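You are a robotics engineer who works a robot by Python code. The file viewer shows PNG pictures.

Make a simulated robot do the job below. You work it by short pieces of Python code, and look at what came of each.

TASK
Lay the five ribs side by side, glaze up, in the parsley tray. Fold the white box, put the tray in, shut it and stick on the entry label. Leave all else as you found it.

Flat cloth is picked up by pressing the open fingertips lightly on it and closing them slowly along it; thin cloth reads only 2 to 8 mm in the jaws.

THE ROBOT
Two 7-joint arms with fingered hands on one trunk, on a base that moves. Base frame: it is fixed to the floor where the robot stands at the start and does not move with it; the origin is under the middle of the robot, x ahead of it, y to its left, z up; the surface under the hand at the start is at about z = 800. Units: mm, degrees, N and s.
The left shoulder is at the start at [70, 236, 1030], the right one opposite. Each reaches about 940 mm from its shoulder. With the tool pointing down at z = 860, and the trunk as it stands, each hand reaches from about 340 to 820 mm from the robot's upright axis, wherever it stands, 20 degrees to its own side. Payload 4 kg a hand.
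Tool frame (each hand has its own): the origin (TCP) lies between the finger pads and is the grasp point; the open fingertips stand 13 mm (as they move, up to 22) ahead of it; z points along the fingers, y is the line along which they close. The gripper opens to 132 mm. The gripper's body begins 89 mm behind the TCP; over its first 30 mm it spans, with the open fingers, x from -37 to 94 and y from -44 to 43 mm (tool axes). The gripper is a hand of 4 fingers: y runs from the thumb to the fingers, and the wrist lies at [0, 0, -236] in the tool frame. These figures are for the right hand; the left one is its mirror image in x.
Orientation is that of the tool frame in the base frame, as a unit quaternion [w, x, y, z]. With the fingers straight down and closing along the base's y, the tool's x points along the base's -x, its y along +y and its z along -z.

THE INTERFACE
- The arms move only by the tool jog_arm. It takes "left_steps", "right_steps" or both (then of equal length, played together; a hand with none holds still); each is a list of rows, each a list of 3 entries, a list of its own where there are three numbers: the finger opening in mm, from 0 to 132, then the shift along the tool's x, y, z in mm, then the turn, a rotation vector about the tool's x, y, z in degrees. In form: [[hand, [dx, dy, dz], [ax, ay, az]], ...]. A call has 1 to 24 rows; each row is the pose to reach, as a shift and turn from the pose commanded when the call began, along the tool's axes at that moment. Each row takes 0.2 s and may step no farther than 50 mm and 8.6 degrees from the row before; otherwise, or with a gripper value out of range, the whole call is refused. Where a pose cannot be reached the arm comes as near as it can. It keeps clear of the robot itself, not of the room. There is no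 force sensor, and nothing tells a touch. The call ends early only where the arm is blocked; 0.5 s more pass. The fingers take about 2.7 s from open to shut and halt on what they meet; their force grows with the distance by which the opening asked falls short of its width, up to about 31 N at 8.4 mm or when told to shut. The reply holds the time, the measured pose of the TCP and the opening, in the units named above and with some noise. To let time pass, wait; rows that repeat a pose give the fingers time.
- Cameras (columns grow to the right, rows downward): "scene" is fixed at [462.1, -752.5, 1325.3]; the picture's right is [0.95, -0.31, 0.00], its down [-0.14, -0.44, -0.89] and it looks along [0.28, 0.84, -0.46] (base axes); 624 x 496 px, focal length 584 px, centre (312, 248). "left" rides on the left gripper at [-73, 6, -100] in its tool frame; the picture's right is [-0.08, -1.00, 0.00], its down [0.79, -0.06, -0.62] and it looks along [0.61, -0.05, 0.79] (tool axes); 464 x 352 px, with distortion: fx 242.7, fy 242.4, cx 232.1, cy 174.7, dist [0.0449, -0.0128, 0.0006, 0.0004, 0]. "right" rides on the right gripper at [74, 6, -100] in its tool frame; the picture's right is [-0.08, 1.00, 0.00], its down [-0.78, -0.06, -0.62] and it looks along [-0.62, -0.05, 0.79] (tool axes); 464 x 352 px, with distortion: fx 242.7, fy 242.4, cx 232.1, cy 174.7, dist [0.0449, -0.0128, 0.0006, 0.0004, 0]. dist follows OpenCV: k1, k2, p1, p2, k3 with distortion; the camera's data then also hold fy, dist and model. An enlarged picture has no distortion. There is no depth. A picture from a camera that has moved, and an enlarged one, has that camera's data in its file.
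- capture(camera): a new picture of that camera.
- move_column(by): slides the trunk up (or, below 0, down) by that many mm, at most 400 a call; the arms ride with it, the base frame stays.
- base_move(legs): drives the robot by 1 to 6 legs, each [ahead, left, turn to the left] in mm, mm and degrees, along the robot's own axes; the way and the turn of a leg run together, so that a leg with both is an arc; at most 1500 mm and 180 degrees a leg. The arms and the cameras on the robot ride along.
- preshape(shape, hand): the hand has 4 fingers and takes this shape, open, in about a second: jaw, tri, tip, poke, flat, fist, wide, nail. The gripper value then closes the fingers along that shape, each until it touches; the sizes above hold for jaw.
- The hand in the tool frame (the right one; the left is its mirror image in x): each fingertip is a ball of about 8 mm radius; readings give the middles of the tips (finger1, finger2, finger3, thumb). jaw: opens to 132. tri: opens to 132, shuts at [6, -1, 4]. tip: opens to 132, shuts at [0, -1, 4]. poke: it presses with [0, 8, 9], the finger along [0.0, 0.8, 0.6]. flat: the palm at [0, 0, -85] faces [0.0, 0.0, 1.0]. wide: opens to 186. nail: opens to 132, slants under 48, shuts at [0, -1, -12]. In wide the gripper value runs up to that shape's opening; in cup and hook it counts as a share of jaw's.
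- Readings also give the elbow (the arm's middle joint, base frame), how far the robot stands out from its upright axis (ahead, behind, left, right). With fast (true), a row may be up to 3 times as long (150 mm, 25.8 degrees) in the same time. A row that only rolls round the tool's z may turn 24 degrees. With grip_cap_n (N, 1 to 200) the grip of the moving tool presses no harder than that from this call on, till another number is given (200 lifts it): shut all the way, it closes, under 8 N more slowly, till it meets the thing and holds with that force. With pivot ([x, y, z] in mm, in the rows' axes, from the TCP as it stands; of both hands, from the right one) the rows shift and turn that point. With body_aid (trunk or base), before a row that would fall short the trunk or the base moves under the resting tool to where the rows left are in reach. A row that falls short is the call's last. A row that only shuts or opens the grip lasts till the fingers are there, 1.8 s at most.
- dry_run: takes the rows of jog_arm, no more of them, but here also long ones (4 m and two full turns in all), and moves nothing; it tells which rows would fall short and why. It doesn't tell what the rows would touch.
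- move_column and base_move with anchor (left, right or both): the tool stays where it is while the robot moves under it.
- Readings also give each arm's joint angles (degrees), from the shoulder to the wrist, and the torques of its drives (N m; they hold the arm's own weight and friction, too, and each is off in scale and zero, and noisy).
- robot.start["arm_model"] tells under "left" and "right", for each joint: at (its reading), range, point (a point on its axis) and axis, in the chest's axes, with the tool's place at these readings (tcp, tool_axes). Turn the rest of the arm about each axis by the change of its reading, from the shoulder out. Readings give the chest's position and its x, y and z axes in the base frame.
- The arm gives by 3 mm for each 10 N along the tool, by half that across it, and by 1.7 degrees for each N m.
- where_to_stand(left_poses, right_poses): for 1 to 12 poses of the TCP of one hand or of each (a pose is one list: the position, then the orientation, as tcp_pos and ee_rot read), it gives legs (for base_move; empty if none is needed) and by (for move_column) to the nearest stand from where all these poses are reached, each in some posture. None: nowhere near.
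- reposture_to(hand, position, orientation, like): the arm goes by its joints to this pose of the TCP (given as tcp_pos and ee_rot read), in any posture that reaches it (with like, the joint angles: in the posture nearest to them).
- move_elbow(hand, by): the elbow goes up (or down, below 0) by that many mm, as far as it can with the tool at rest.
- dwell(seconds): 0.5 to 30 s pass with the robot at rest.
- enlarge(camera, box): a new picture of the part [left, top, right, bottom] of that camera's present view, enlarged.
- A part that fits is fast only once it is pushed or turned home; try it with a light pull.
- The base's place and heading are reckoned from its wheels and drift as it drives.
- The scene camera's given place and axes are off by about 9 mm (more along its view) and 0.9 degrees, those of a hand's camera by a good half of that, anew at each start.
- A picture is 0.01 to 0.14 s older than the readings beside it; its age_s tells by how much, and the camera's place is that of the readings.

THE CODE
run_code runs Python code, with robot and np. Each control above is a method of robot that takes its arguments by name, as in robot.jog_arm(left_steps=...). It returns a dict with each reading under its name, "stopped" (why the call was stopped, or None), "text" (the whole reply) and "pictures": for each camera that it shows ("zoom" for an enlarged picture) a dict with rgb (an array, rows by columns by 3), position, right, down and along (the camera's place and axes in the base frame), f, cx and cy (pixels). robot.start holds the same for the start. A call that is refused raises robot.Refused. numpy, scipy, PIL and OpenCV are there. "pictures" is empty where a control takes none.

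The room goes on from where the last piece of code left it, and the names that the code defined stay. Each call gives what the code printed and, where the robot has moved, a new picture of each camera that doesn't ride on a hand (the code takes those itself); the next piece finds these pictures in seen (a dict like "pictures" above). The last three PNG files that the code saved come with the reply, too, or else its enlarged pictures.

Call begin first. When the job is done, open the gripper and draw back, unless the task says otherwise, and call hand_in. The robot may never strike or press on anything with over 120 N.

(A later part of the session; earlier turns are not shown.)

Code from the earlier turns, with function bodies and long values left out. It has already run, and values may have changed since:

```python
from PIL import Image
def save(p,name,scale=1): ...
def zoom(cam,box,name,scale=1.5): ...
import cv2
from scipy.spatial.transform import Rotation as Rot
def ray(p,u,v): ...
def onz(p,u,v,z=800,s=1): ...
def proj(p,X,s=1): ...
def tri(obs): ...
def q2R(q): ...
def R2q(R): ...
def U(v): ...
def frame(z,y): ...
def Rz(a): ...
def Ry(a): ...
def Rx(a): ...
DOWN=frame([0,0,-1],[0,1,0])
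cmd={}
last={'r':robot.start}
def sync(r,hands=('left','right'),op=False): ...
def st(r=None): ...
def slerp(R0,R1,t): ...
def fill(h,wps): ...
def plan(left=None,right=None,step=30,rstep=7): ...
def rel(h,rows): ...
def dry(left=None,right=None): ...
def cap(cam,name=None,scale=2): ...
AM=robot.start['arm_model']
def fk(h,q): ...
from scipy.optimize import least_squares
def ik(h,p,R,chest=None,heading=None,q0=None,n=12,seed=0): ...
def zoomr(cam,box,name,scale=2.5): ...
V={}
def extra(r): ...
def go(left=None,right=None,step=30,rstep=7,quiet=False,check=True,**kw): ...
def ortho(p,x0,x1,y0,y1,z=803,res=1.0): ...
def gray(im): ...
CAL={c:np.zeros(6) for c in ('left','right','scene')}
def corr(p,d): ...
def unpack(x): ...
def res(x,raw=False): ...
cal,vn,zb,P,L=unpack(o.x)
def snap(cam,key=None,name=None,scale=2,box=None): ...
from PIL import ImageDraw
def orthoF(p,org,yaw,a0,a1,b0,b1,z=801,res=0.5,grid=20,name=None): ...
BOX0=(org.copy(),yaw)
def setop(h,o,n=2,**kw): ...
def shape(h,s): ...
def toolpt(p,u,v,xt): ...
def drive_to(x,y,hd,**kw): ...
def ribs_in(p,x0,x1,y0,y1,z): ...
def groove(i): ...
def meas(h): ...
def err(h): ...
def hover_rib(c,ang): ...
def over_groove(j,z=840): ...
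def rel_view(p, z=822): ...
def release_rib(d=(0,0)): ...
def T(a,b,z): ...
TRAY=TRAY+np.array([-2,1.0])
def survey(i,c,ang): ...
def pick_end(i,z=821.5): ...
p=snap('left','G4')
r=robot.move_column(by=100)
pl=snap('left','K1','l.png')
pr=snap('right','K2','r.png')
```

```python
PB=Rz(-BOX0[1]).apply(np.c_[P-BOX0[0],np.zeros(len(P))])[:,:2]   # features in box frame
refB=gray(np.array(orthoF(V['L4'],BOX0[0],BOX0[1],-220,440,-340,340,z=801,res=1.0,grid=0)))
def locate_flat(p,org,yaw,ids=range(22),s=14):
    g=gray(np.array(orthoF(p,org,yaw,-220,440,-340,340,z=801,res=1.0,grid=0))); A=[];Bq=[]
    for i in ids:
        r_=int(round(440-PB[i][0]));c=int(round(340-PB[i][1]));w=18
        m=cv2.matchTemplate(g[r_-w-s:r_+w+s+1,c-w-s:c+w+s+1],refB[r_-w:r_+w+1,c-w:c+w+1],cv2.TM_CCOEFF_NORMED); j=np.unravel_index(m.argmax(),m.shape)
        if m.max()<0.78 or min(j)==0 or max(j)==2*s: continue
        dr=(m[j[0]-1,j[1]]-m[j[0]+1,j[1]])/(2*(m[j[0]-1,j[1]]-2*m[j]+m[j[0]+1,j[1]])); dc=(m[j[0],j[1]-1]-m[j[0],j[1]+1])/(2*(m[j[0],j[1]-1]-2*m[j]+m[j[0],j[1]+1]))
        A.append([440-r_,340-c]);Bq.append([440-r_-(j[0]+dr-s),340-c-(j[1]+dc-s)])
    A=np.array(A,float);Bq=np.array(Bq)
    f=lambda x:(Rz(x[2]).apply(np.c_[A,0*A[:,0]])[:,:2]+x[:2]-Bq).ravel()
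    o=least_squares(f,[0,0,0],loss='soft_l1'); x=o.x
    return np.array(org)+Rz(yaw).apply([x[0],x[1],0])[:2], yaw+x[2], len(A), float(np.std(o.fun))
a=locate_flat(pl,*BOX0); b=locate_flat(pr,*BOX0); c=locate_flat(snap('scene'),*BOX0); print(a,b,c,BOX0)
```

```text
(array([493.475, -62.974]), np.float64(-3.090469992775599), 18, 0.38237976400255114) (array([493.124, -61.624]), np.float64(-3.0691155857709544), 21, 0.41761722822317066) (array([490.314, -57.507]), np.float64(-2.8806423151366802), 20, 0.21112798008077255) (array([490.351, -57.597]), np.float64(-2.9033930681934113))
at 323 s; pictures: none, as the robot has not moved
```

```python
WR=Rz(-0.18); Wt=np.r_[493.3,-62.3,0]-WR.apply(np.r_[BOX0[0],0])
def snap(cam,key=None,name=None,scale=2,box=None):
    r=robot.enlarge(camera=cam,box=[float(x) for x in box]) if box is not None else robot.capture(camera=cam)
    p=dict(r['pictures']['zoom' if box is not None else cam]); p['cam']=cam
    p=corr(p,CAL[cam])
    if cam=='scene':
        p['position']=WR.apply(p['position'])+Wt
        for k in ('right','down','along'): p[k]=WR.apply(p[k])
    if key: V[key]=p
    if name: save(p,name,scale)
    return p
# panel: parent, hinge point (flat), outward direction (flat), polygon (flat)
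PAN={'base':(None,None,None,[(-79,-124),(79,-124),(79,124),(-79,124)]),
'front':('base',(-79,0),(-1,0),[(-79,-121),(-153,-121),(-153,-10),(-143,0),(-153,10),(-153,121),(-79,121)]),
'back':('base',(79,0),(1,0),[(79,-121),(153,-121),(153,121),(79,121)]),
'lid':('back',(153,0),(1,0),[(153,-113),(307,-113),(307,113),(153,113)]),
'tuck':('lid',(307,0),(1,0),[(307,-108),(356,-108),(370,-102),(376,-88),(376,88),(370,102),(356,108),(307,108)])}
for s,n in ((1,'L'),(-1,'R')):
    PAN['fear'+n]=('front',(0,121*s),(0,s),[(-82,121*s),(-82,197*s),(-134,197*s),(-147,172*s),(-150,121*s)])
    PAN['bear'+n]=('back',(0,121*s),(0,s),[(82,121*s),(82,196*s),(134,196*s),(147,172*s),(150,121*s)])
    PAN['side'+n]=('base',(0,124*s),(0,s),[(-81,124*s),(-81,197*s),(81,197*s),(81,124*s)])
    PAN['spine'+n]=('side'+n,(0,197*s),(0,s),[(-77,197*s),(-77,204*s),(77,204*s),(77,197*s)])
    PAN['inner'+n]=('spine'+n,(0,204*s),(0,s),[(-77,204*s),(-74,276*s),(74,276*s),(77,204*s)])
    PAN['flap'+n]=('lid',(0,113*s),(0,s),[(155,113*s),(160,130*s),(180,152*s),(220,177*s),(278,177*s),(301,113*s)])
BX={'x':493.3,'y':-62.3,'yaw':-3.08,'z':801.0,'pitch':0.0,'roll':0.0}; BX.update({k:0.0 for k in PAN if k!='base'})
def panelT(name,S=None):
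    S=S or BX
    if name=='base': return Rz(S['yaw'])*Ry(S['pitch'])*Rx(S['roll']),np.array([S['x'],S['y'],S['z']])
    par,h,d,_=PAN[name]; R,t=panelT(par,S); h=np.array([h[0],h[1],0.]); ax=np.cross([d[0],d[1],0],[0,0,1.])
    Rh=Rot.from_rotvec(ax*np.radians(S[name])); return R*Rh, t+R.apply(h-Rh.apply(h))
def PP(name,a,b,n=0,S=None):
    R,t=panelT(name,S); return R.apply([a,b,n])+t
def B(a,b,z): return Rz(BX['yaw']).apply([a,b,0])+np.array([BX['x'],BX['y'],801+z])
def toB(X): return Rz(-BX['yaw']).apply(np.array(X)-np.array([BX['x'],BX['y'],801]))
def RB(R): return Rz(BX['yaw'])*R
def overlay(p,name,scale=2,S=None,names=None):
    im=Image.fromarray(p['rgb'].astype(np.uint8)); im=im.resize((int(im.width*scale),int(im.height*scale)),Image.LANCZOS); d=ImageDraw.Draw(im,'RGBA')
    for k in (names or PAN):
        poly=PAN[k][3]; pts=[]
        for i in range(len(poly)):
            a_,b_=np.array(poly[i],float),np.array(poly[(i+1)%len(poly)],float)
            pts+=[a_+(b_-a_)*t for t in np.linspace(0,1,6)]
        R,t=panelT(k,S); X=R.apply(np.c_[np.array(pts),np.zeros(len(pts))])+t
        ok=((X-p['position'])@p['along'])>15; uv=proj(p,X,scale)
        for i in range(len(uv)-1):
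            if ok[i] and ok[i+1] and np.abs(uv[i:i+2]).max()<4000: d.line([tuple(uv[i]),tuple(uv[i+1])],fill=(255,0,0,150),width=1)
    im.save(name)
def fit(obs,free,S=None,apply=True):
    # obs: (picture, scale, panel, a, b, u, v)
    S=dict(S or BX)
    def f(x):
        T_=dict(S); T_.update(zip(free,x)); 
        return np.concatenate([(proj(p,PP(k,a,b,0,T_),s)[0]-[u,v])/s for p,s,k,a,b,u,v in obs]+[1e-3*(x-[S[k] for k in free])])
    o=least_squares(f,np.array([S[k] for k in free],float)); out=dict(zip(free,[round(float(x),1) for x in o.x])); print(out,'res',np.round(o.fun[:2*len(obs)],1))
    if apply: BX.update(out)
    return out
p=snap('scene',box=[40,240,460,496]); overlay(p,'o1.png',2.5)
snap('scene',box=[235,405,325,460],name='z1.png'); snap('left',box=[190,45,300,125],name='z2.png');
```

```text
at 323 s; pictures: o1.png, z1.png, z2.png
```

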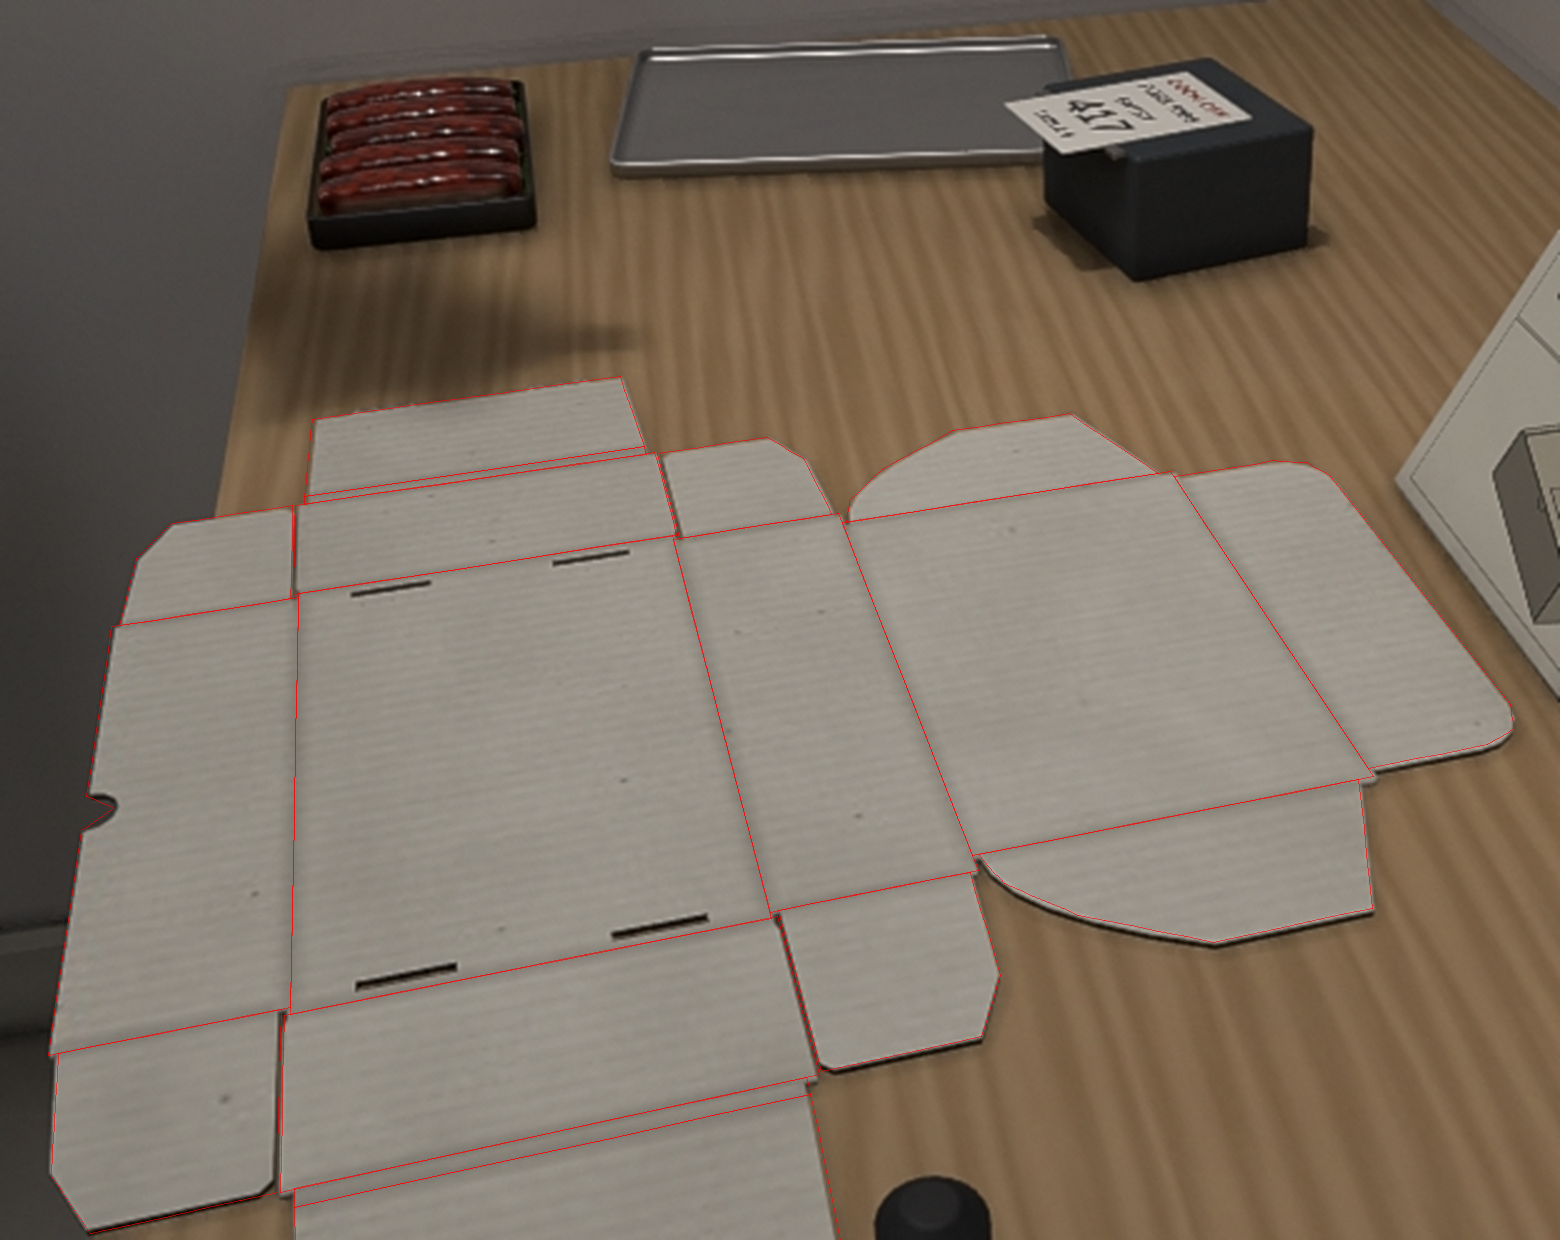

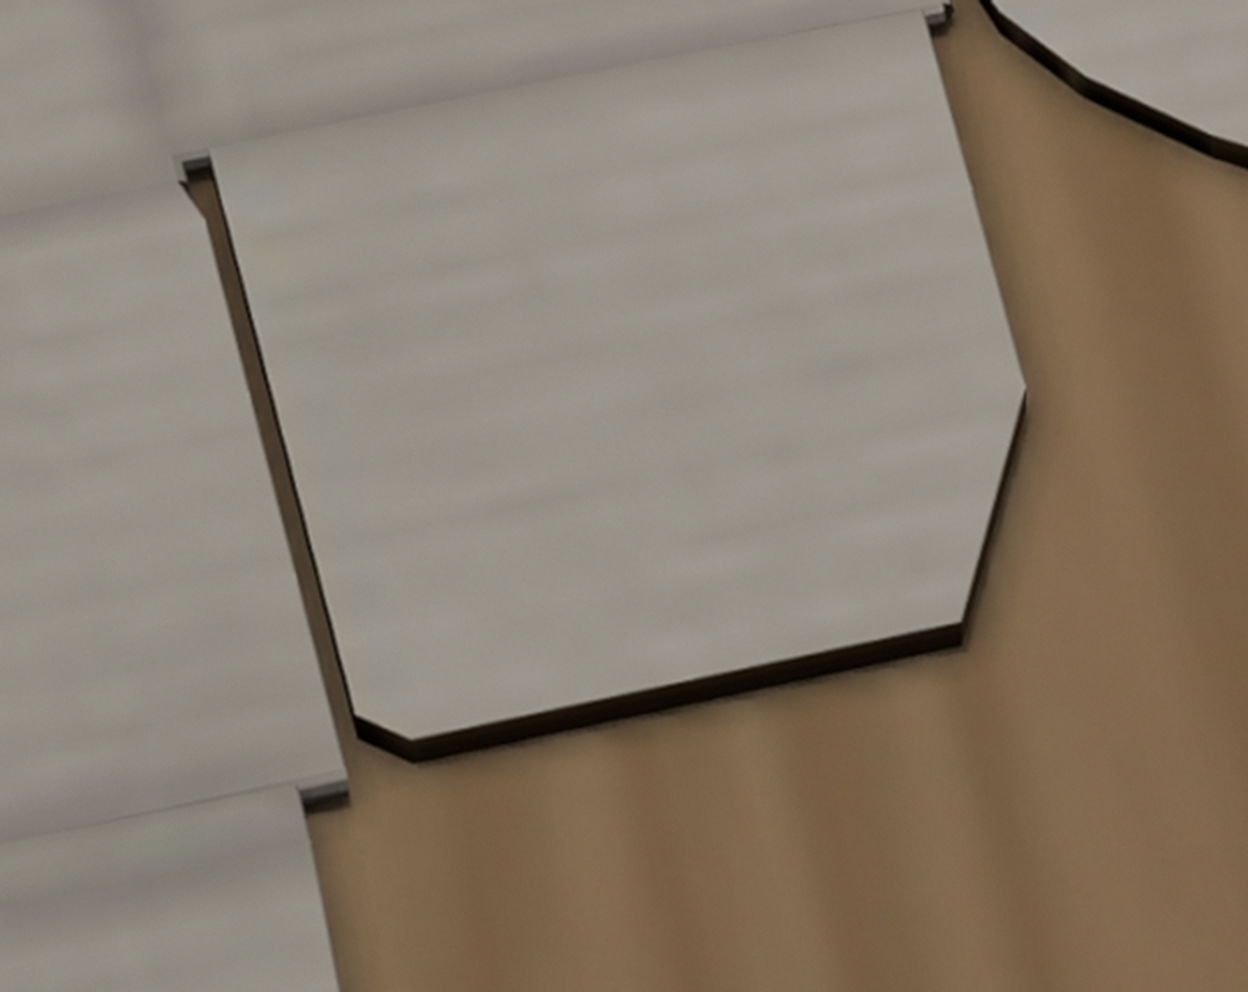

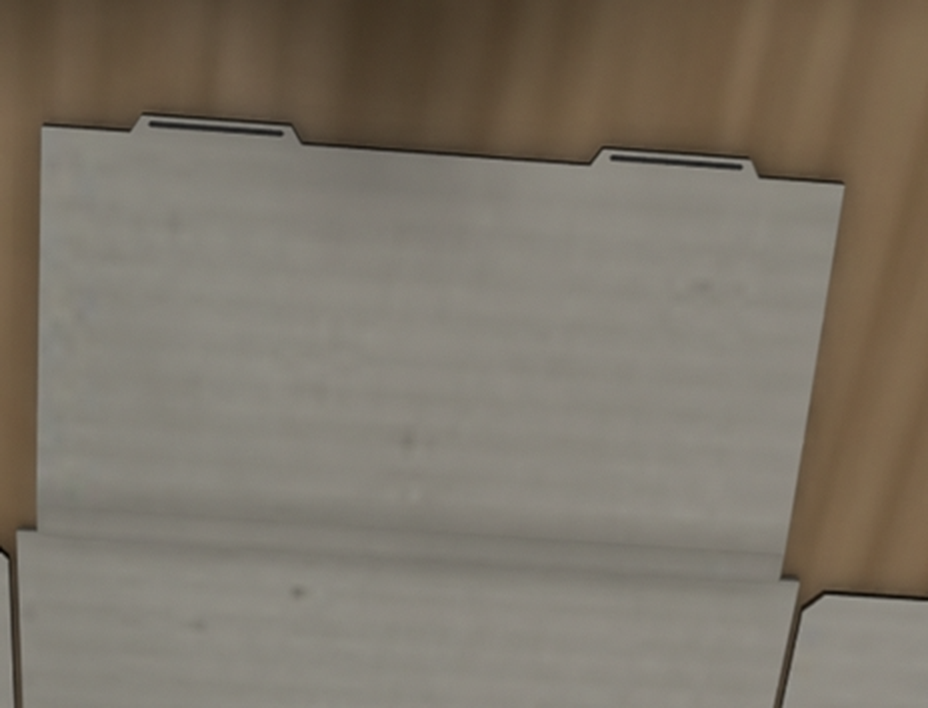

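```python
def at(X,R,pt): return np.array(X,float)-R.apply(pt)
def ftip(o): return np.array([0,o/2+7.5,4.7])
def ttip(o): return np.array([0,-o/2-9.5,4.0])
RH=RB(Rz(180)*DOWN); RK=RB(Ry(-45)*Rz(90)*DOWN)
dry(left=[(at(B(-200,75,60),RK,ftip(45)),RK),(at(B(-175,75,-20),RK,ftip(45)),RK),(at(B(-46,75,52),RK,ftip(45)),RK)],right=[(B(0,-200,250),RB(Rz(130)*DOWN)),(B(10,-45,60),RH),(B(10,-45,13),RH)])
go(left=[(at(B(-170,150,150),RK,ftip(45)),RK,45),(at(B(-185,75,40),RK,ftip(45)),RK)],right=[(B(0,-200,250),RB(Rz(130)*DOWN),110),(B(10,-45,50),RH)],step=40,rstep=8)
def press_down(h,a,b,z0,z1,dz=2):
    for z in np.arange(z0,z1-0.1,-dz):
        go(**{h:[(B(a,b,z),None)]},quiet=True); print(z,np.round(toB(meas(h)[0]),1),np.round(last['r'][h+'_joint torques'],1))
press_down('right',10,-45,20,10)
```

```text
left hand would fall short: row 1, 2, 3 (row 1: joint 3, 5 at its end (1 is at the shoulder); short by 62.0 mm and 8.0 degrees; another posture of the arm reaches the last pose; with body_aid the robot looks for a place from which the rows are in reach)
left fingertips at the last pose, as now bent (base frame): [[423.0, 40.0, 821.0], [421.0, 17.0, 821.0], [420.0, -6.0, 821.0], [526.0, 11.0, 928.0]]
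right fingertips at the last pose, as now bent (base frame): [[518.0, -184.0, 809.0], [495.0, -182.0, 809.0], [472.0, -181.0, 809.0], [503.0, -32.0, 811.0]]
NOT MOVED (chunk 0 of 14 rows): ['left hand would fall short: row 5, 6, 7, 8, 9, 10, 11, 12, 13, 14 (row 5: joint 4, 5 at its end (1 is at the shoulder); short by 34.0 mm and 7.0 degrees; another posture of the arm reaches the last pose; with body_aid the robot looks for a place from which the rows are in reach)']
Traceback (most recent call last):
  File "code68", line 7, in <module>
    go(left=[(at(B(-170,150,150),RK,ftip(45)),RK,45),(at(B(-185,75,40),RK,ftip(45)),RK)],right=[(B(0,-200,250),RB(Rz(130)*DOWN),110),(B(10,-45,50),RH)],step=40,rstep=8)
    ~~^^^^^^^^^^^^^^^^^^^^^^^^^^^^^^^^^^^^^^^^^^^^^^^^^^^^^^^^^^^^^^^^^^^^^^^^^^^^^^^^^^^^^^^^^^^^^^^^^^^^^^^^^^^^^^^^^^^^^^^^^^^^^^^^^^^^^^^^^^^^^^^^^^^^^^^^^^^^^^^^^^
  File "code15", line 18, in go
    print('NOT MOVED (chunk %d of %d rows):'%(i,n),[l for l in t.split('\n') if 'short' in l]); raise RuntimeError('short')
                                                                                                ^^^^^^^^^^^^^^^^^^^^^^^^^^^
RuntimeError: short
at 323 s; pictures: scene
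```

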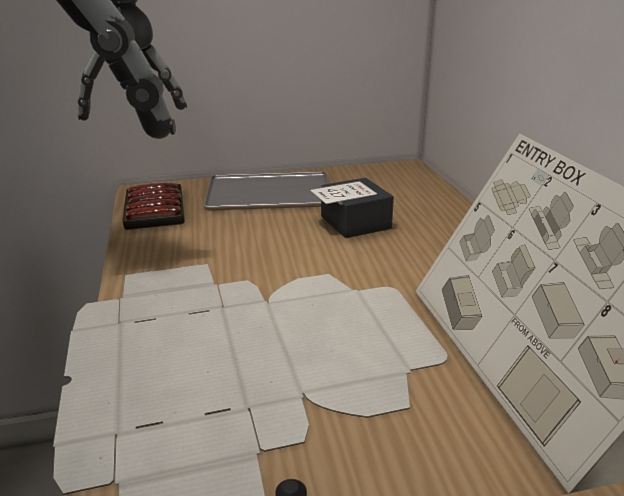

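```python
def _rod(a,t):
    K=np.array([[0,-a[2],a[1]],[a[2],0,-a[0]],[-a[1],a[0],0]]); return np.eye(3)+np.sin(t)*K+(1-np.cos(t))*K@K
_AM={h:dict(ax=np.array([U(a) for a in AM[h]['axis']]),pt=np.array(AM[h]['point']),at=np.array(AM[h]['at']),tcp=np.array(AM[h]['tcp']),T=Rot.from_matrix(np.array(AM[h]['tool_axes']).T).as_matrix(),rg=np.array(AM[h]['range'])) for h in AM}
def fk(h,q):
    m=_AM[h]; R=np.eye(3); t=np.zeros(3); pts=np.zeros((7,3)); axs=np.zeros((7,3))
    for i in range(7):
        pts[i]=R@m['pt'][i]+t; axs[i]=R@m['ax'][i]; Ri=_rod(m['ax'][i],np.radians(q[i]-m['at'][i])); t=R@(m['pt'][i]-Ri@m['pt'][i])+t; R=R@Ri
    return R@m['tcp']+t,R@m['T'],pts,axs
def ik1(h,pl,Rl,q,it=60):
    rg=_AM[h]['rg']; mid=rg.mean(1); half=(rg[:,1]-rg[:,0])/2; q=np.array(q,float)
    for k in range(it):
        p,R,pts,axs=fk(h,q); e=np.r_[pl-p,300*Rot.from_matrix(Rl@R.T).as_rotvec()]
        J=np.vstack([np.cross(axs,p-pts).T,300*axs.T])*np.pi/180
        Ji=J.T@np.linalg.inv(J@J.T+0.05*np.eye(6)); dq=Ji@e
        g=np.exp(-(q-rg[:,0])/15)-np.exp(-(rg[:,1]-q)/15); n=(np.eye(7)-Ji@J)@g*(25 if k<it-6 else 0)
        dq=dq+np.clip(n,-4,4); dq*=min(1,15/np.abs(dq).max()); q=np.clip(q+dq,rg[:,0],rg[:,1])
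    return q,np.linalg.norm(e),(half-np.abs(q-mid)).min()
def ik(h,p,R,chest=None,heading=None,q0=None,n=10,seed=0):
    r=last['r']; chest=np.array(r['chest position'] if chest is None else chest,float); heading=r['robot x, y, heading'][2] if heading is None else heading
    C=Rz(heading); pl=C.inv().apply(np.array(p,float)-chest); Rl=(C.inv()*R).as_matrix(); rg=_AM[h]['rg']; rng=np.random.default_rng(seed); out=[]
    seeds=([q0] if q0 is not None else [])+[[10,20,0,70,0,-60,0],[10,20,0,70,0,-60,120],[10,20,0,70,0,-60,-120],[60,40,-80,70,-50,-10,0],[60,40,-80,70,-50,-10,120],[60,40,-80,70,-50,-10,-120]]
    seeds+=[rg.mean(1)+(rg[:,1]-rg[:,0])/2*rng.uniform(-.8,.8,7) for _ in range(max(0,n-len(seeds)))]
    for s in seeds[:n]:
        q,e,m=ik1(h,pl,Rl,s)
        if e<3 and not any(np.abs(q-x[0]).max()<12 for x in out): out.append((np.round(q).astype(int).tolist(),round(m),np.round(C.apply(fk(h,q)[2][3])+chest).astype(int).tolist()))
    return sorted(out,key=lambda x:-x[1])
RS=RB(Rx(-45)*DOWN)
poses={'front':(at(B(-150,75,-15),RK,ftip(45)),RK),'front2':(at(B(-46,75,52),RK,ftip(45)),RK),'mid180':(B(0,45,13),RB(Rz(180)*DOWN)),'mid90':(B(0,45,13),RB(Rz(90)*DOWN)),'mid0':(B(0,45,13),RB(DOWN)),'mid-90':(B(100,45,60),RB(Rz(-90)*DOWN)),'side':(B(0,260,20),RS),'side2':(B(0,80,120),RS),'sideT':(B(0,260,20),RB(Rx(-45)*Rz(180)*DOWN))}
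for cx,cz in ((-16,1356),(-16,1450),(-100,1356)):
    print(cx,cz)
    for k,(p,R) in poses.items(): print('  ',k,ik('left',p,R,chest=[cx,-38,cz],n=6)[:2])
```

```text
-16 1356
   front [([61, 19, -129, 113, -37, -88, -16], 18, [353, 267, 1177]), ([-36, -5, -29, 113, 34, -30, 162], 10, [-116, 156, 1060])]
   front2 [([49, 35, -109, 115, 34, -78, -107], 29, [295, 355, 1153]), ([61, 33, -109, 115, -26, -79, -48], 29, [336, 340, 1197])]
   mid180 [([77, 10, -115, 75, -61, -6, 66], 23, [400, 208, 1267]), ([14, -6, -21, 83, -4, -98, -64], 17, [172, 139, 1030])]
   mid90 [([77, 10, -115, 75, -61, -6, -24], 23, [400, 208, 1267]), ([21, -5, -38, 75, 62, -100, 155], 15, [208, 135, 1045])]
   mid0 [([77, 10, -115, 75, -60, -5, -113], 24, [400, 207, 1269]), ([14, -6, -21, 83, -4, -98, 116], 17, [172, 139, 1030])]
   mid-90 [([79, 1, -111, 48, -67, 6, 140], 17, [402, 154, 1281]), ([31, -10, -17, 65, 5, -97, 15], 13, [262, 111, 1082])]
   side [([70, 51, -118, 70, -23, 42, -148], 24, [297, 432, 1259]), ([28, -10, 49, 71, 19, -114, 34], 1, [244, 147, 1062])]
   side2 [([69, 48, -96, 94, -37, 17, -135], 37, [313, 416, 1260])]
   sideT [([56, 51, -90, 66, -46, 36, 15], 38, [277, 433, 1221]), ([31, -12, 59, 72, -3, -114, -130], 1, [252, 134, 1069])]
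-16 1450
   front [([13, 26, -96, 90, 61, -50, -138], 23, [142, 311, 1132]), ([-34, -14, -15, 96, 18, -17, 164], 8, [-100, 111, 1154])]
   front2 [([38, 30, -106, 98, 38, -66, -112], 41, [258, 331, 1196]), ([47, 29, -116, 99, 29, -69, -95], 31, [295, 325, 1226])]
   mid180 [([59, 7, -101, 54, -60, -16, 46], 24, [360, 187, 1268]), ([27, 1, -31, 56, -55, -72, -9], 24, [245, 175, 1153])]
   mid90 [([61, 6, -104, 55, -59, -14, -42], 25, [364, 185, 1273]), ([23, -1, -25, 60, -45, -77, -112], 22, [223, 167, 1142])]
   mid0 [([62, 6, -108, 55, -57, -11, -129], 27, [368, 182, 1281]), ([16, -5, -22, 66, -13, -82, 125], 18, [186, 146, 1128])]
   mid-90 [([39, -6, -20, 39, -35, -76, 54], 17, [303, 132, 1204]), ([36, -8, -18, 43, -24, -79, 42], 15, [288, 125, 1192])]
   side [([57, 38, -121, 48, -9, 50, -144], 26, [310, 373, 1282]), ([31, 3, 65, 35, -48, -92, 85], 23, [257, 232, 1164])]
   side2 [([64, 40, -105, 81, -27, 21, -140], 32, [326, 381, 1319]), ([21, -23, 26, 76, 52, -108, 22], 0, [201, 64, 1157])]
   sideT [([52, 37, -104, 43, -31, 48, 17], 41, [302, 367, 1266]), ([31, 4, 65, 34, -49, -91, -93], 24, [258, 237, 1165])]
-100 1356
   front [([43, 31, -113, 105, 47, -71, -115], 34, [190, 337, 1119]), ([62, 27, -129, 108, 8, -76, -64], 18, [262, 311, 1190])]
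   front2 [([56, 34, -97, 104, -20, -69, -65], 40, [240, 345, 1183]), ([46, 35, -88, 105, -7, -70, -86], 39, [207, 354, 1147])]
   mid180 [([75, 1, -114, 48, -62, 5, 51], 22, [311, 154, 1256]), ([31, -8, -12, 58, -36, -90, -40], 15, [181, 129, 1080])]
   mid90 [([75, 1, -114, 48, -62, 5, -39], 22, [311, 154, 1257]), ([33, -7, -12, 55, -46, -89, -120], 16, [192, 133, 1087])]
   mid0 [([76, 1, -116, 49, -61, 6, -128], 23, [312, 153, 1260]), ([28, -9, -16, 62, -5, -92, 113], 14, [164, 120, 1070])]
   mid-90 [([55, -12, -10, 24, -10, -80, 26], 11, [271, 99, 1191])]
   side [([69, 36, -123, 45, -17, 57, -142], 24, [260, 361, 1237]), ([43, 5, 64, 33, -47, -99, 93], 16, [227, 239, 1116])]
   side2 [([77, 37, -106, 74, -34, 31, -135], 37, [275, 362, 1280]), ([33, -20, 25, 73, 42, -113, 40], 2, [180, 77, 1096])]
   sideT [([66, 35, -113, 40, -34, 56, 25], 34, [260, 353, 1226]), ([43, 6, 64, 31, -49, -98, -85], 17, [227, 245, 1117])]
at 323 s; pictures: none, as the robot has not moved
```

```python
r=robot.move_column(by=80); sync(r)
go(left=[(B(-30,230,200),RB(Rz(90)*DOWN),45)],right=[(B(0,-200,250),RB(Rz(130)*DOWN),110)],step=40,rstep=8)
go(left=[(B(-60,200,90),RB(Ry(-20)*Rz(90)*DOWN),45)],right=[(B(10,-45,50),RH)],step=40,rstep=8)
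dry(left=[(at(B(-120,130,60),RK,ftip(45)),RK),(at(B(-185,75,40),RK,ftip(45)),RK),(at(B(-175,75,-20),RK,ftip(45)),RK),(at(B(-46,75,52),RK,ftip(45)),RK)]);
```

```text
left [ 475.6  169.5 1001.4] err [-0.1  0.5  0.4] rerr [-0.1  0.1 -0.2] open 49.8 q [98, 41, -124, 107, -60, -3, -27] elb [353, 383, 1457]
right [ 482.5 -262.8 1051.7] err [-0.1 -0.8  0.7] rerr [ 0.1 -0.1  0. ] open 110.8 q [106, 33, -127, 104, -60, 6, -61] elb [330, -461, 1505]
t 326.7 base [-16.3, -35.7, -3.0] chest [-14.7, -38.4, 1438.2]
left [444.8 141.  892.4] err [0.7 0.4 1.4] rerr [ 0.1 -0.2 -0.2] open 45.4 q [76, 42, -124, 112, -40, -43, -32] elb [339, 394, 1354]
right [ 501.3 -107.   851.4] err [0.4 0.8 0.4] rerr [-0.1  0.1 -0.1] open 109.5 q [78, 3, -128, 67, -50, 2, -110] elb [371, -288, 1344]
t 328.9 base [-16.4, -35.7, -3.0] chest [-13.5, -38.6, 1436.9]
every row is in reach
left fingertips at the last pose, as now bent (base frame): [[453.0, 38.0, 854.0], [452.0, 15.0, 854.0], [451.0, -8.0, 854.0], [495.0, 13.0, 899.0]]
at 329 s; pictures: scene
```

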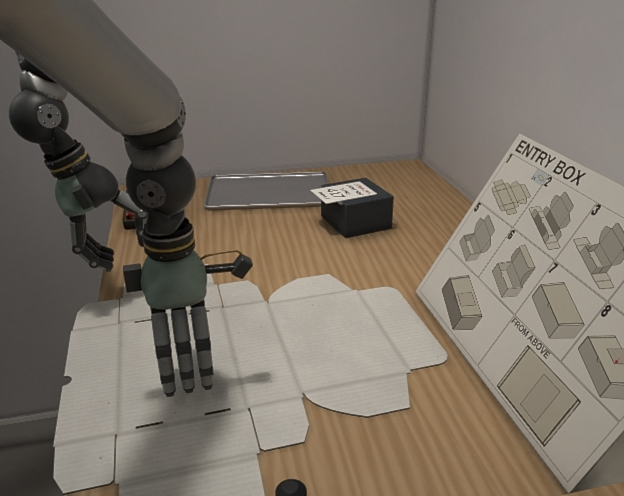

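```python
def press_down(h,a,b,z0,z1,dz=2):
    for z in np.arange(z0,z1-0.1,-dz):
        go(**{h:[(B(a,b,z),None)]},quiet=True); print(z,np.round(toB(meas(h)[0]),1),np.round(last['r'][h+'_joint torques'],1))
go(left=[(at(B(-120,130,60),RK,ftip(45)),RK),(at(B(-185,75,40),RK,ftip(45)),RK),(at(B(-178,75,-16),RK,ftip(45)),RK)],step=25)
press_down('right',10,-45,20,8)
print(last['r']['right_fingertips'],last['r']['left_fingertips'])
snap('left',None,'l.png'); snap('right',None,'r.png');
```

```text
left [338.3  22.4 811.1] err [0.8 1.2 1.6] rerr [ 0.  -0.3  0. ] open 45.4 q [8, 26, -93, 94, 68, -47, -148] elb [111, 316, 1113]
right [ 501.  -107.2  851.5] err [0.1 0.6 0.5] rerr [-0.1  0.1 -0.1] open 109.5 q [78, 3, -128, 67, -50, 2, -110] elb [374, -287, 1346]
t 335.1 base [-16.4, -35.7, -3.0] chest [-16.7, -37.9, 1438.0]
20.0 [  9.3 -44.   20.3] [20.  -1.4  5.1  0.2  0.1  0.  -0.2]
18.0 [ 10.  -44.9  17.9] [18.9 -2.8  5.1  0.4  0.1 -0.  -0.2]
16.0 [  9.9 -45.   15.6] [19.2 -1.6  5.1 -0.   0.2  0.  -0.3]
14.0 [  9.7 -44.2  14.1] [18.  -2.3  4.4  0.2  0.   0.  -0.3]
12.0 [  9.7 -44.1  13.9] [17.  -2.4  3.8  0.1  0.1  0.1 -0.3]
10.0 [ 10.2 -44.2  14.6] [15.7 -1.3  3.4  0.4  0.6 -0.2 -0.2]
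8.0 [ 10.2 -44.4  14.9] [14.2 -2.1  3.5 -0.5  0.8 -0.3 -0.3]
[[23.1, 64.0, 4.8], [0.0, 62.7, 5.4], [-23.7, 62.3, 5.0], [-0.7, -64.0, 3.0]] [[-22.6, 31.1, 5.4], [0.3, 31.1, 5.0], [23.3, 30.5, 5.4], [0.5, -31.4, 4.1]]
at 339 s; pictures: scene, l.png, r.png
```

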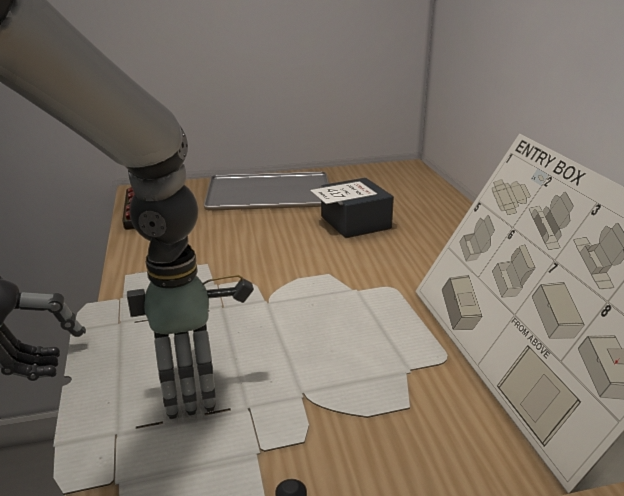

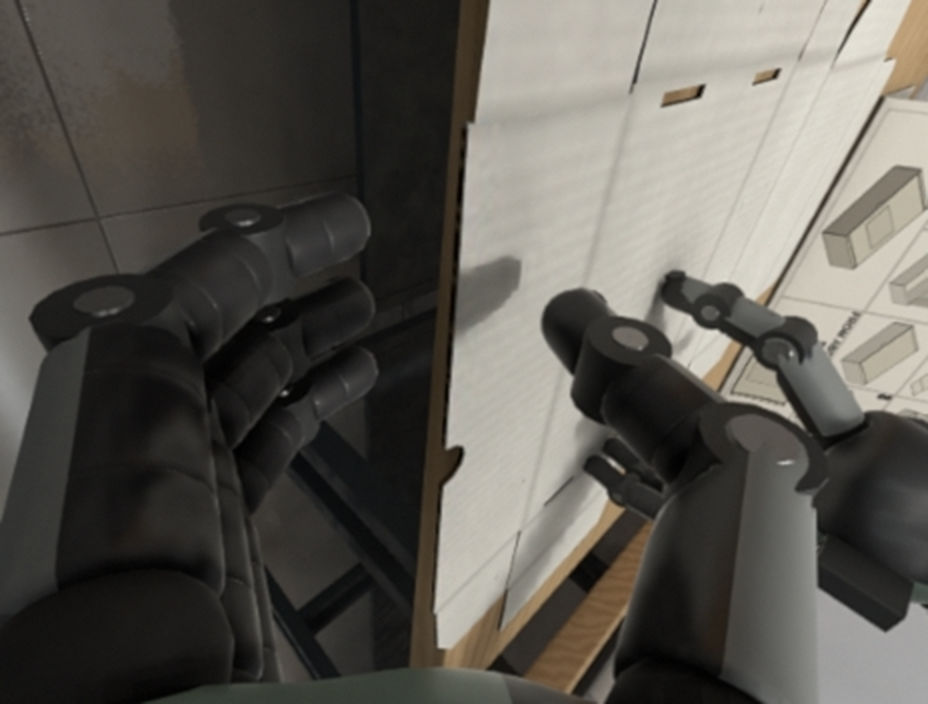

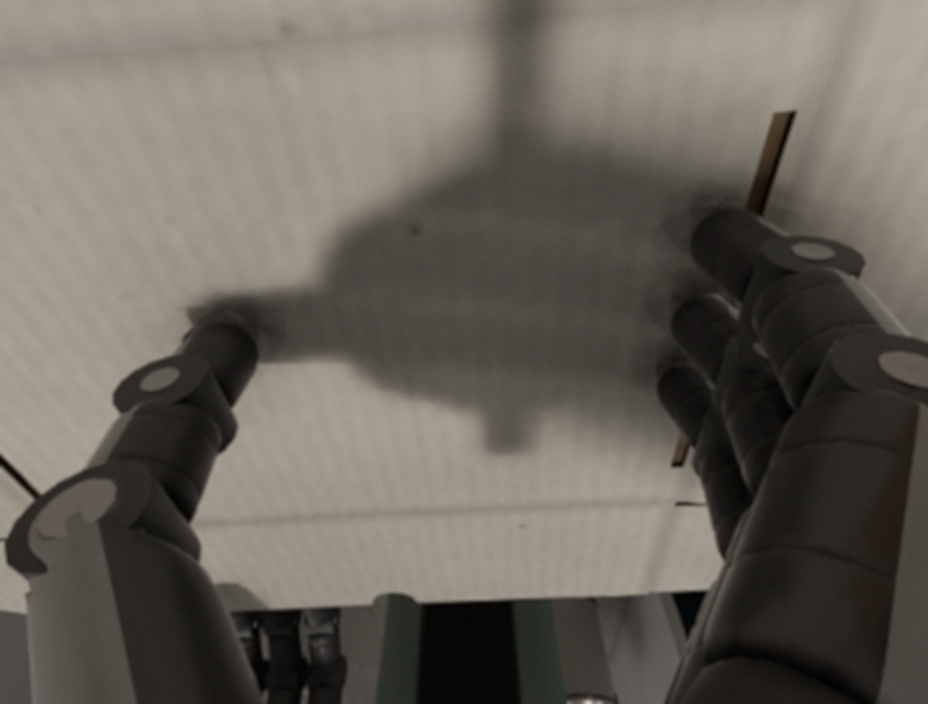

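```python
def ftp(th,b=75,rho=62,off=9.5):
    t=np.radians(th); return B(-79-rho*np.cos(t)-off*np.sin(t),b,-0.5+rho*np.sin(t)-off*np.cos(t))
go(left=[(at(B(-143,75,-16),RK,ftip(45)),RK)]+[(at(ftp(t),RK,ftip(45)),RK) for t in range(0,46,9)],step=10)
snap('left',None,'l0.png')
go(left=[(at(ftp(t),RK,ftip(45)),RK) for t in range(55,96,10)],step=10)
BX['front']=95
overlay(snap('left'),'l.png'); overlay(snap('scene',box=[20,240,340,496]),'o1.png'); print(last['r']['left_fingertips'])
```

```text
left [385.4  19.  863. ] err [-0.4  0.4  0.8] rerr [ 0.1 -0.4 -0. ] open 46.4 q [12, 28, -90, 102, 68, -54, -154] elb [136, 321, 1122]
right [ 501.3 -107.   815.6] err [0.4 0.8 6.6] rerr [-0.5  0.  -0.5] open 109.4 q [72, 0, -128, 59, -49, 3, -114] elb [364, -272, 1314]
t 341.5 base [-16.4, -35.6, -3.0] chest [-17.2, -38.0, 1438.4]
left [431.9  15.6 890.5] err [-0.4 -0.5  2.9] rerr [-0.  -0.2 -0. ] open 45.4 q [16, 28, -85, 105, 62, -59, -153] elb [161, 325, 1129]
right [ 503.5 -105.6  815.7] err [2.6 2.2 6.7] rerr [-0.2  0.1 -0.8] open 110.4 q [72, 0, -128, 58, -49, 3, -114] elb [364, -272, 1316]
t 344.3 base [-16.4, -35.7, -3.0] chest [-17.2, -38.0, 1438.4]
[[-23.1, 29.7, 4.4], [0.4, 29.9, 4.7], [22.8, 30.4, 4.9], [0.5, -31.4, 4.1]]
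at 344 s; pictures: scene, l0.png, l.png, o1.png
```

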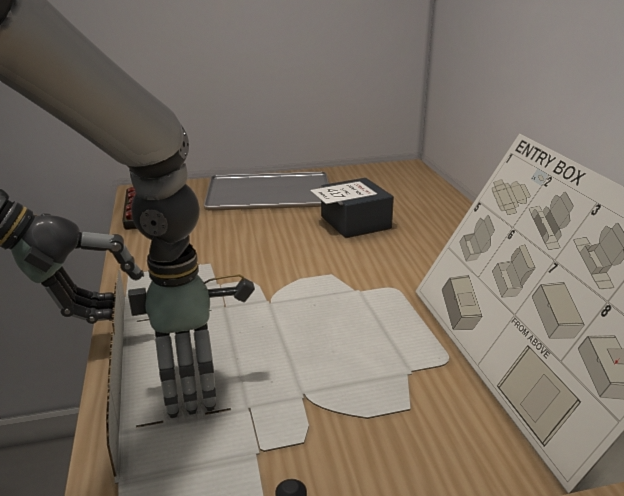

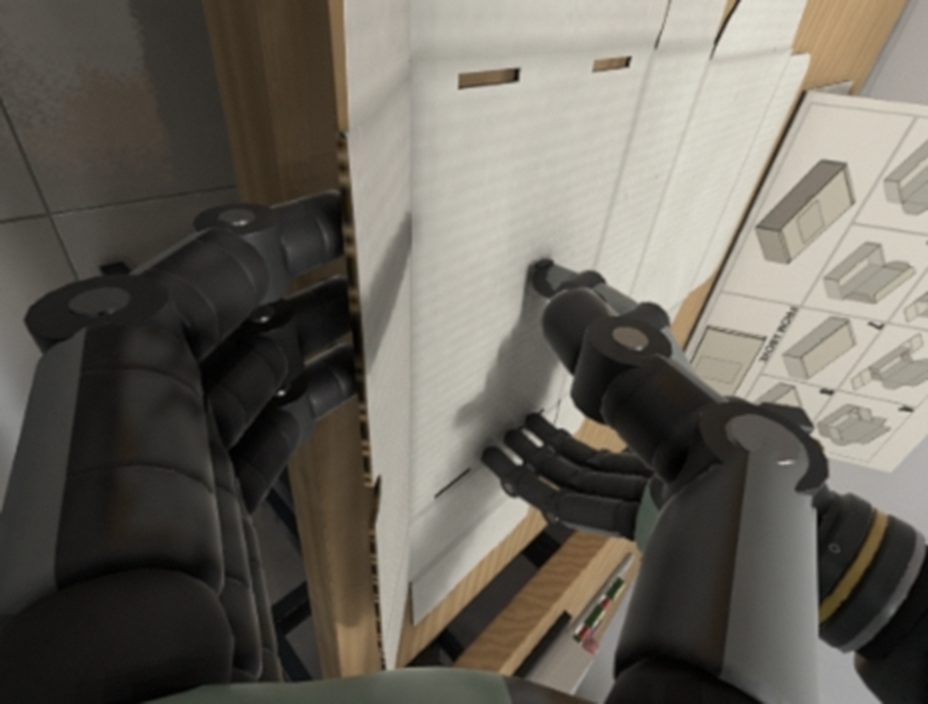

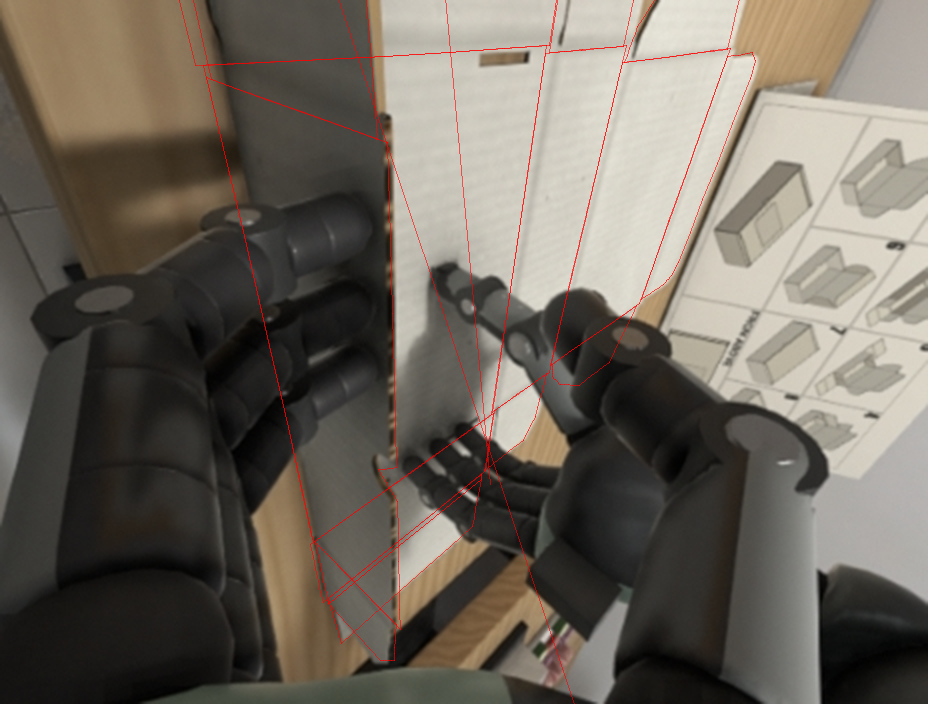

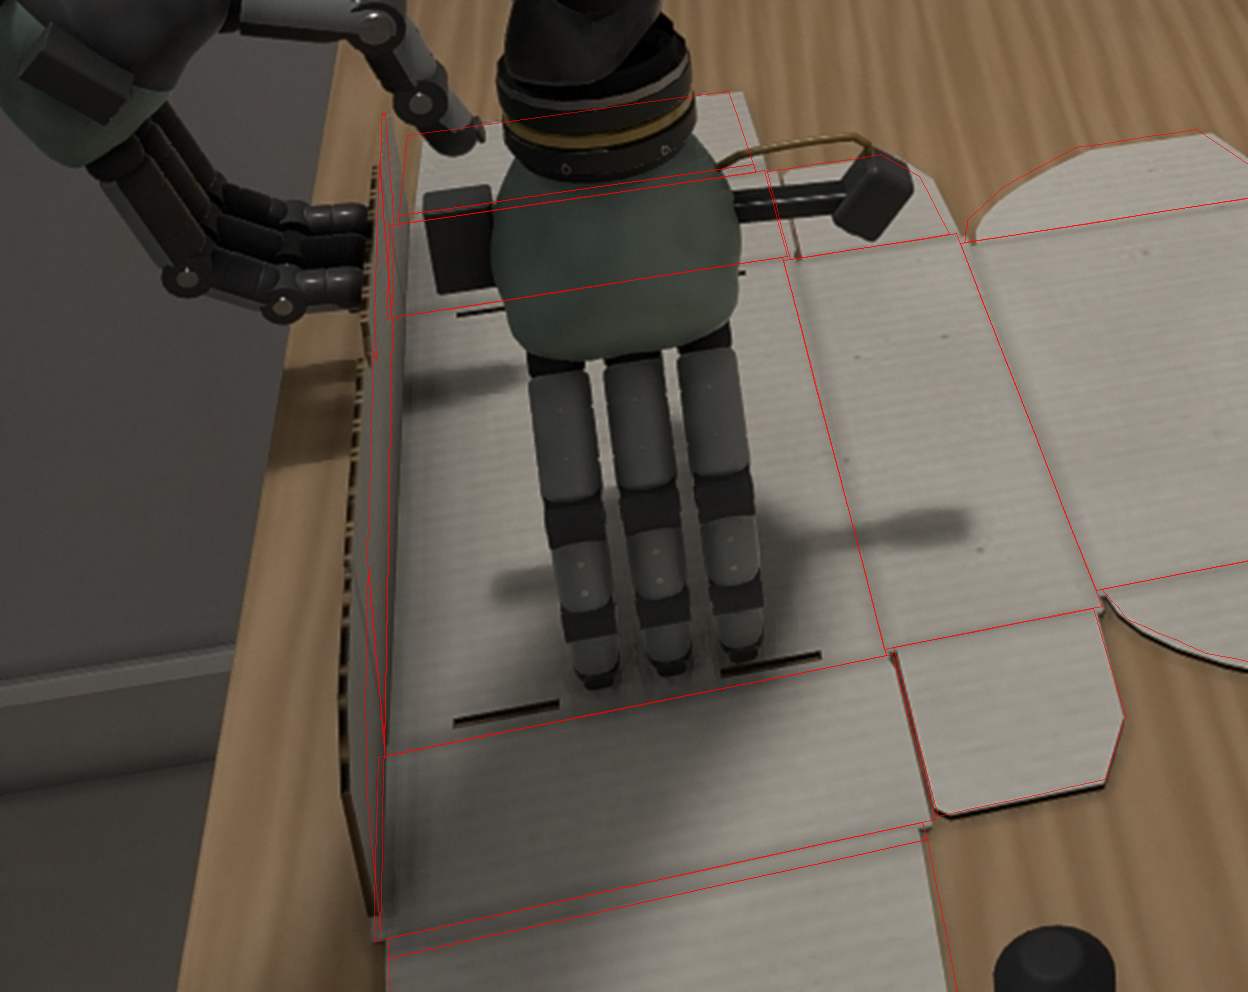

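```python
tq=np.array(last['r']['left_joint torques'])
go(left=[(at(ftp(t),RK,ftip(45)),RK) for t in (80,65,50,35,20)],step=12); print(tq,last['r']['left_joint torques'])
robot.dwell(seconds=2)
p=snap('scene','Z',box=[20,240,340,496]); BX['front']=50; overlay(p,'o1.png'); overlay(snap('left','ZL'),'l.png')
```

```text
left [376.1  18.7 838. ] err [ 1.2 -0.5  0.7] rerr [-0.  -0.4  0.1] open 45.3 q [10, 27, -90, 98, 66, -51, -150] elb [126, 318, 1117]
right [ 503.5 -105.3  815.5] err [2.6 2.5 6.5] rerr [-0.2  0.  -0.7] open 109.8 q [72, 0, -128, 58, -49, 3, -114] elb [362, -270, 1314]
t 346.8 base [-16.4, -35.7, -3.0] chest [-17.0, -37.9, 1438.4]
[10.86  0.26  6.28  7.4   0.83  1.54 -0.06] [5.2, -0.19, 3.07, 7.05, 0.5, 0.64, -0.16]
at 349 s; pictures: scene, o1.png, l.png
```

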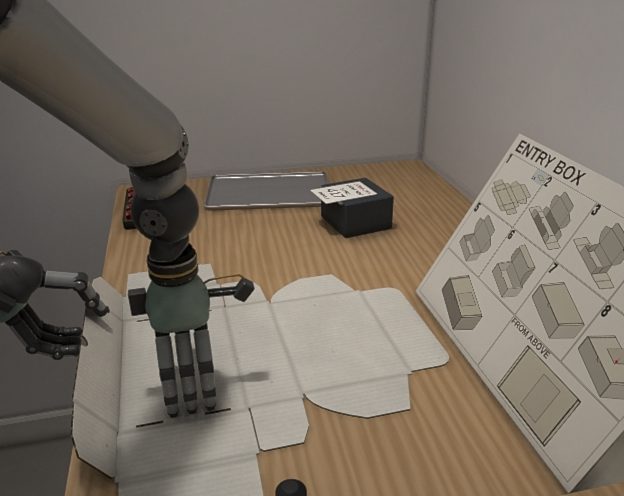

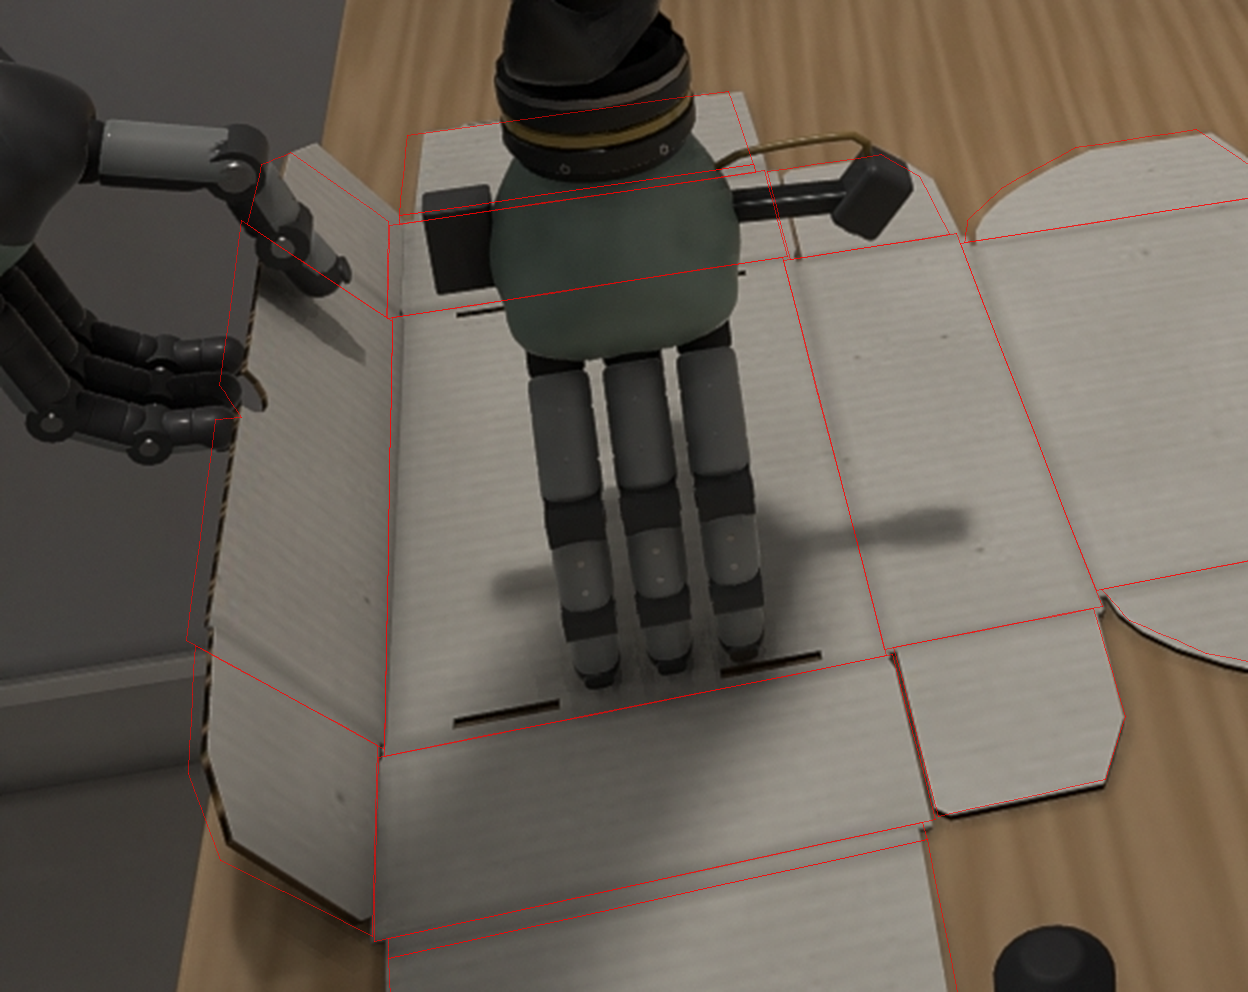

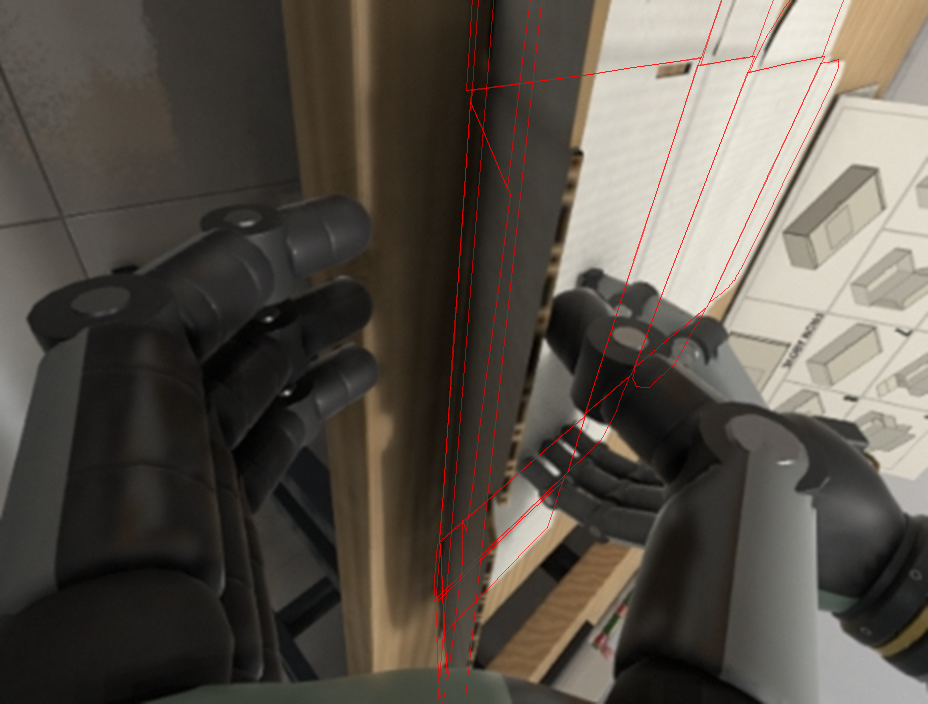

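```python
p=V['Z']; BX['z']=801.5
fit([(p,2,'fearR',-134,-197,228,842),(p,2,'fearR',-147,-172,208,757),(p,2,'fearL',-134,197,317,144),(p,2,'bearR',134,-196,1105,781),(p,2,'base',-58,-117.5,454,723),(p,2,'base',58,-117.5,821,655),(p,2,'innerL',74,276,741,92)],['x','y','yaw','front'])
go(right=[(cmd['right'][0]+[0,0,-3],None)],quiet=True)
go(left=[(at(ftp(t),RK,ftip(45)),RK) for t in (35,50,65,80,92,102,112,120,127,132)],step=10)
robot.dwell(seconds=1)
BX['front']=130; overlay(snap('scene','Z',box=[20,240,340,496]),'o0.png')
go(left=[(at(ftp(t),RK,ftip(45)),RK) for t in (115,100,85,70,60)],step=12,quiet=True)
robot.dwell(seconds=2)
BX['front']=95; overlay(snap('scene','Z',box=[20,240,340,496]),'o1.png')
```

```text
{'x': 495.7, 'y': -62.4, 'yaw': -4.0, 'front': 55.3} res [ 1.9  0.8 -2.  -1.6 -2.  -1.9 -0.   1.4  0.8  0.4  0.3  0.2  0.7 -1.3]
left [473.9  14.2 880.9] err [-0.4 -0.4  3.4] rerr [ 0.   0.2 -0.2] open 44.4 q [17, 28, -79, 100, 47, -59, -143] elb [171, 324, 1128]
right [ 503.7 -105.1  815.2] err [2.8 2.7 9.2] rerr [-0.5  0.  -0.6] open 108.9 q [72, 0, -128, 58, -49, 3, -114] elb [362, -269, 1313]
t 353.4 base [-16.4, -35.7, -3.0] chest [-18.5, -37.6, 1437.2]
at 359 s; pictures: scene, o0.png, o1.png
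```

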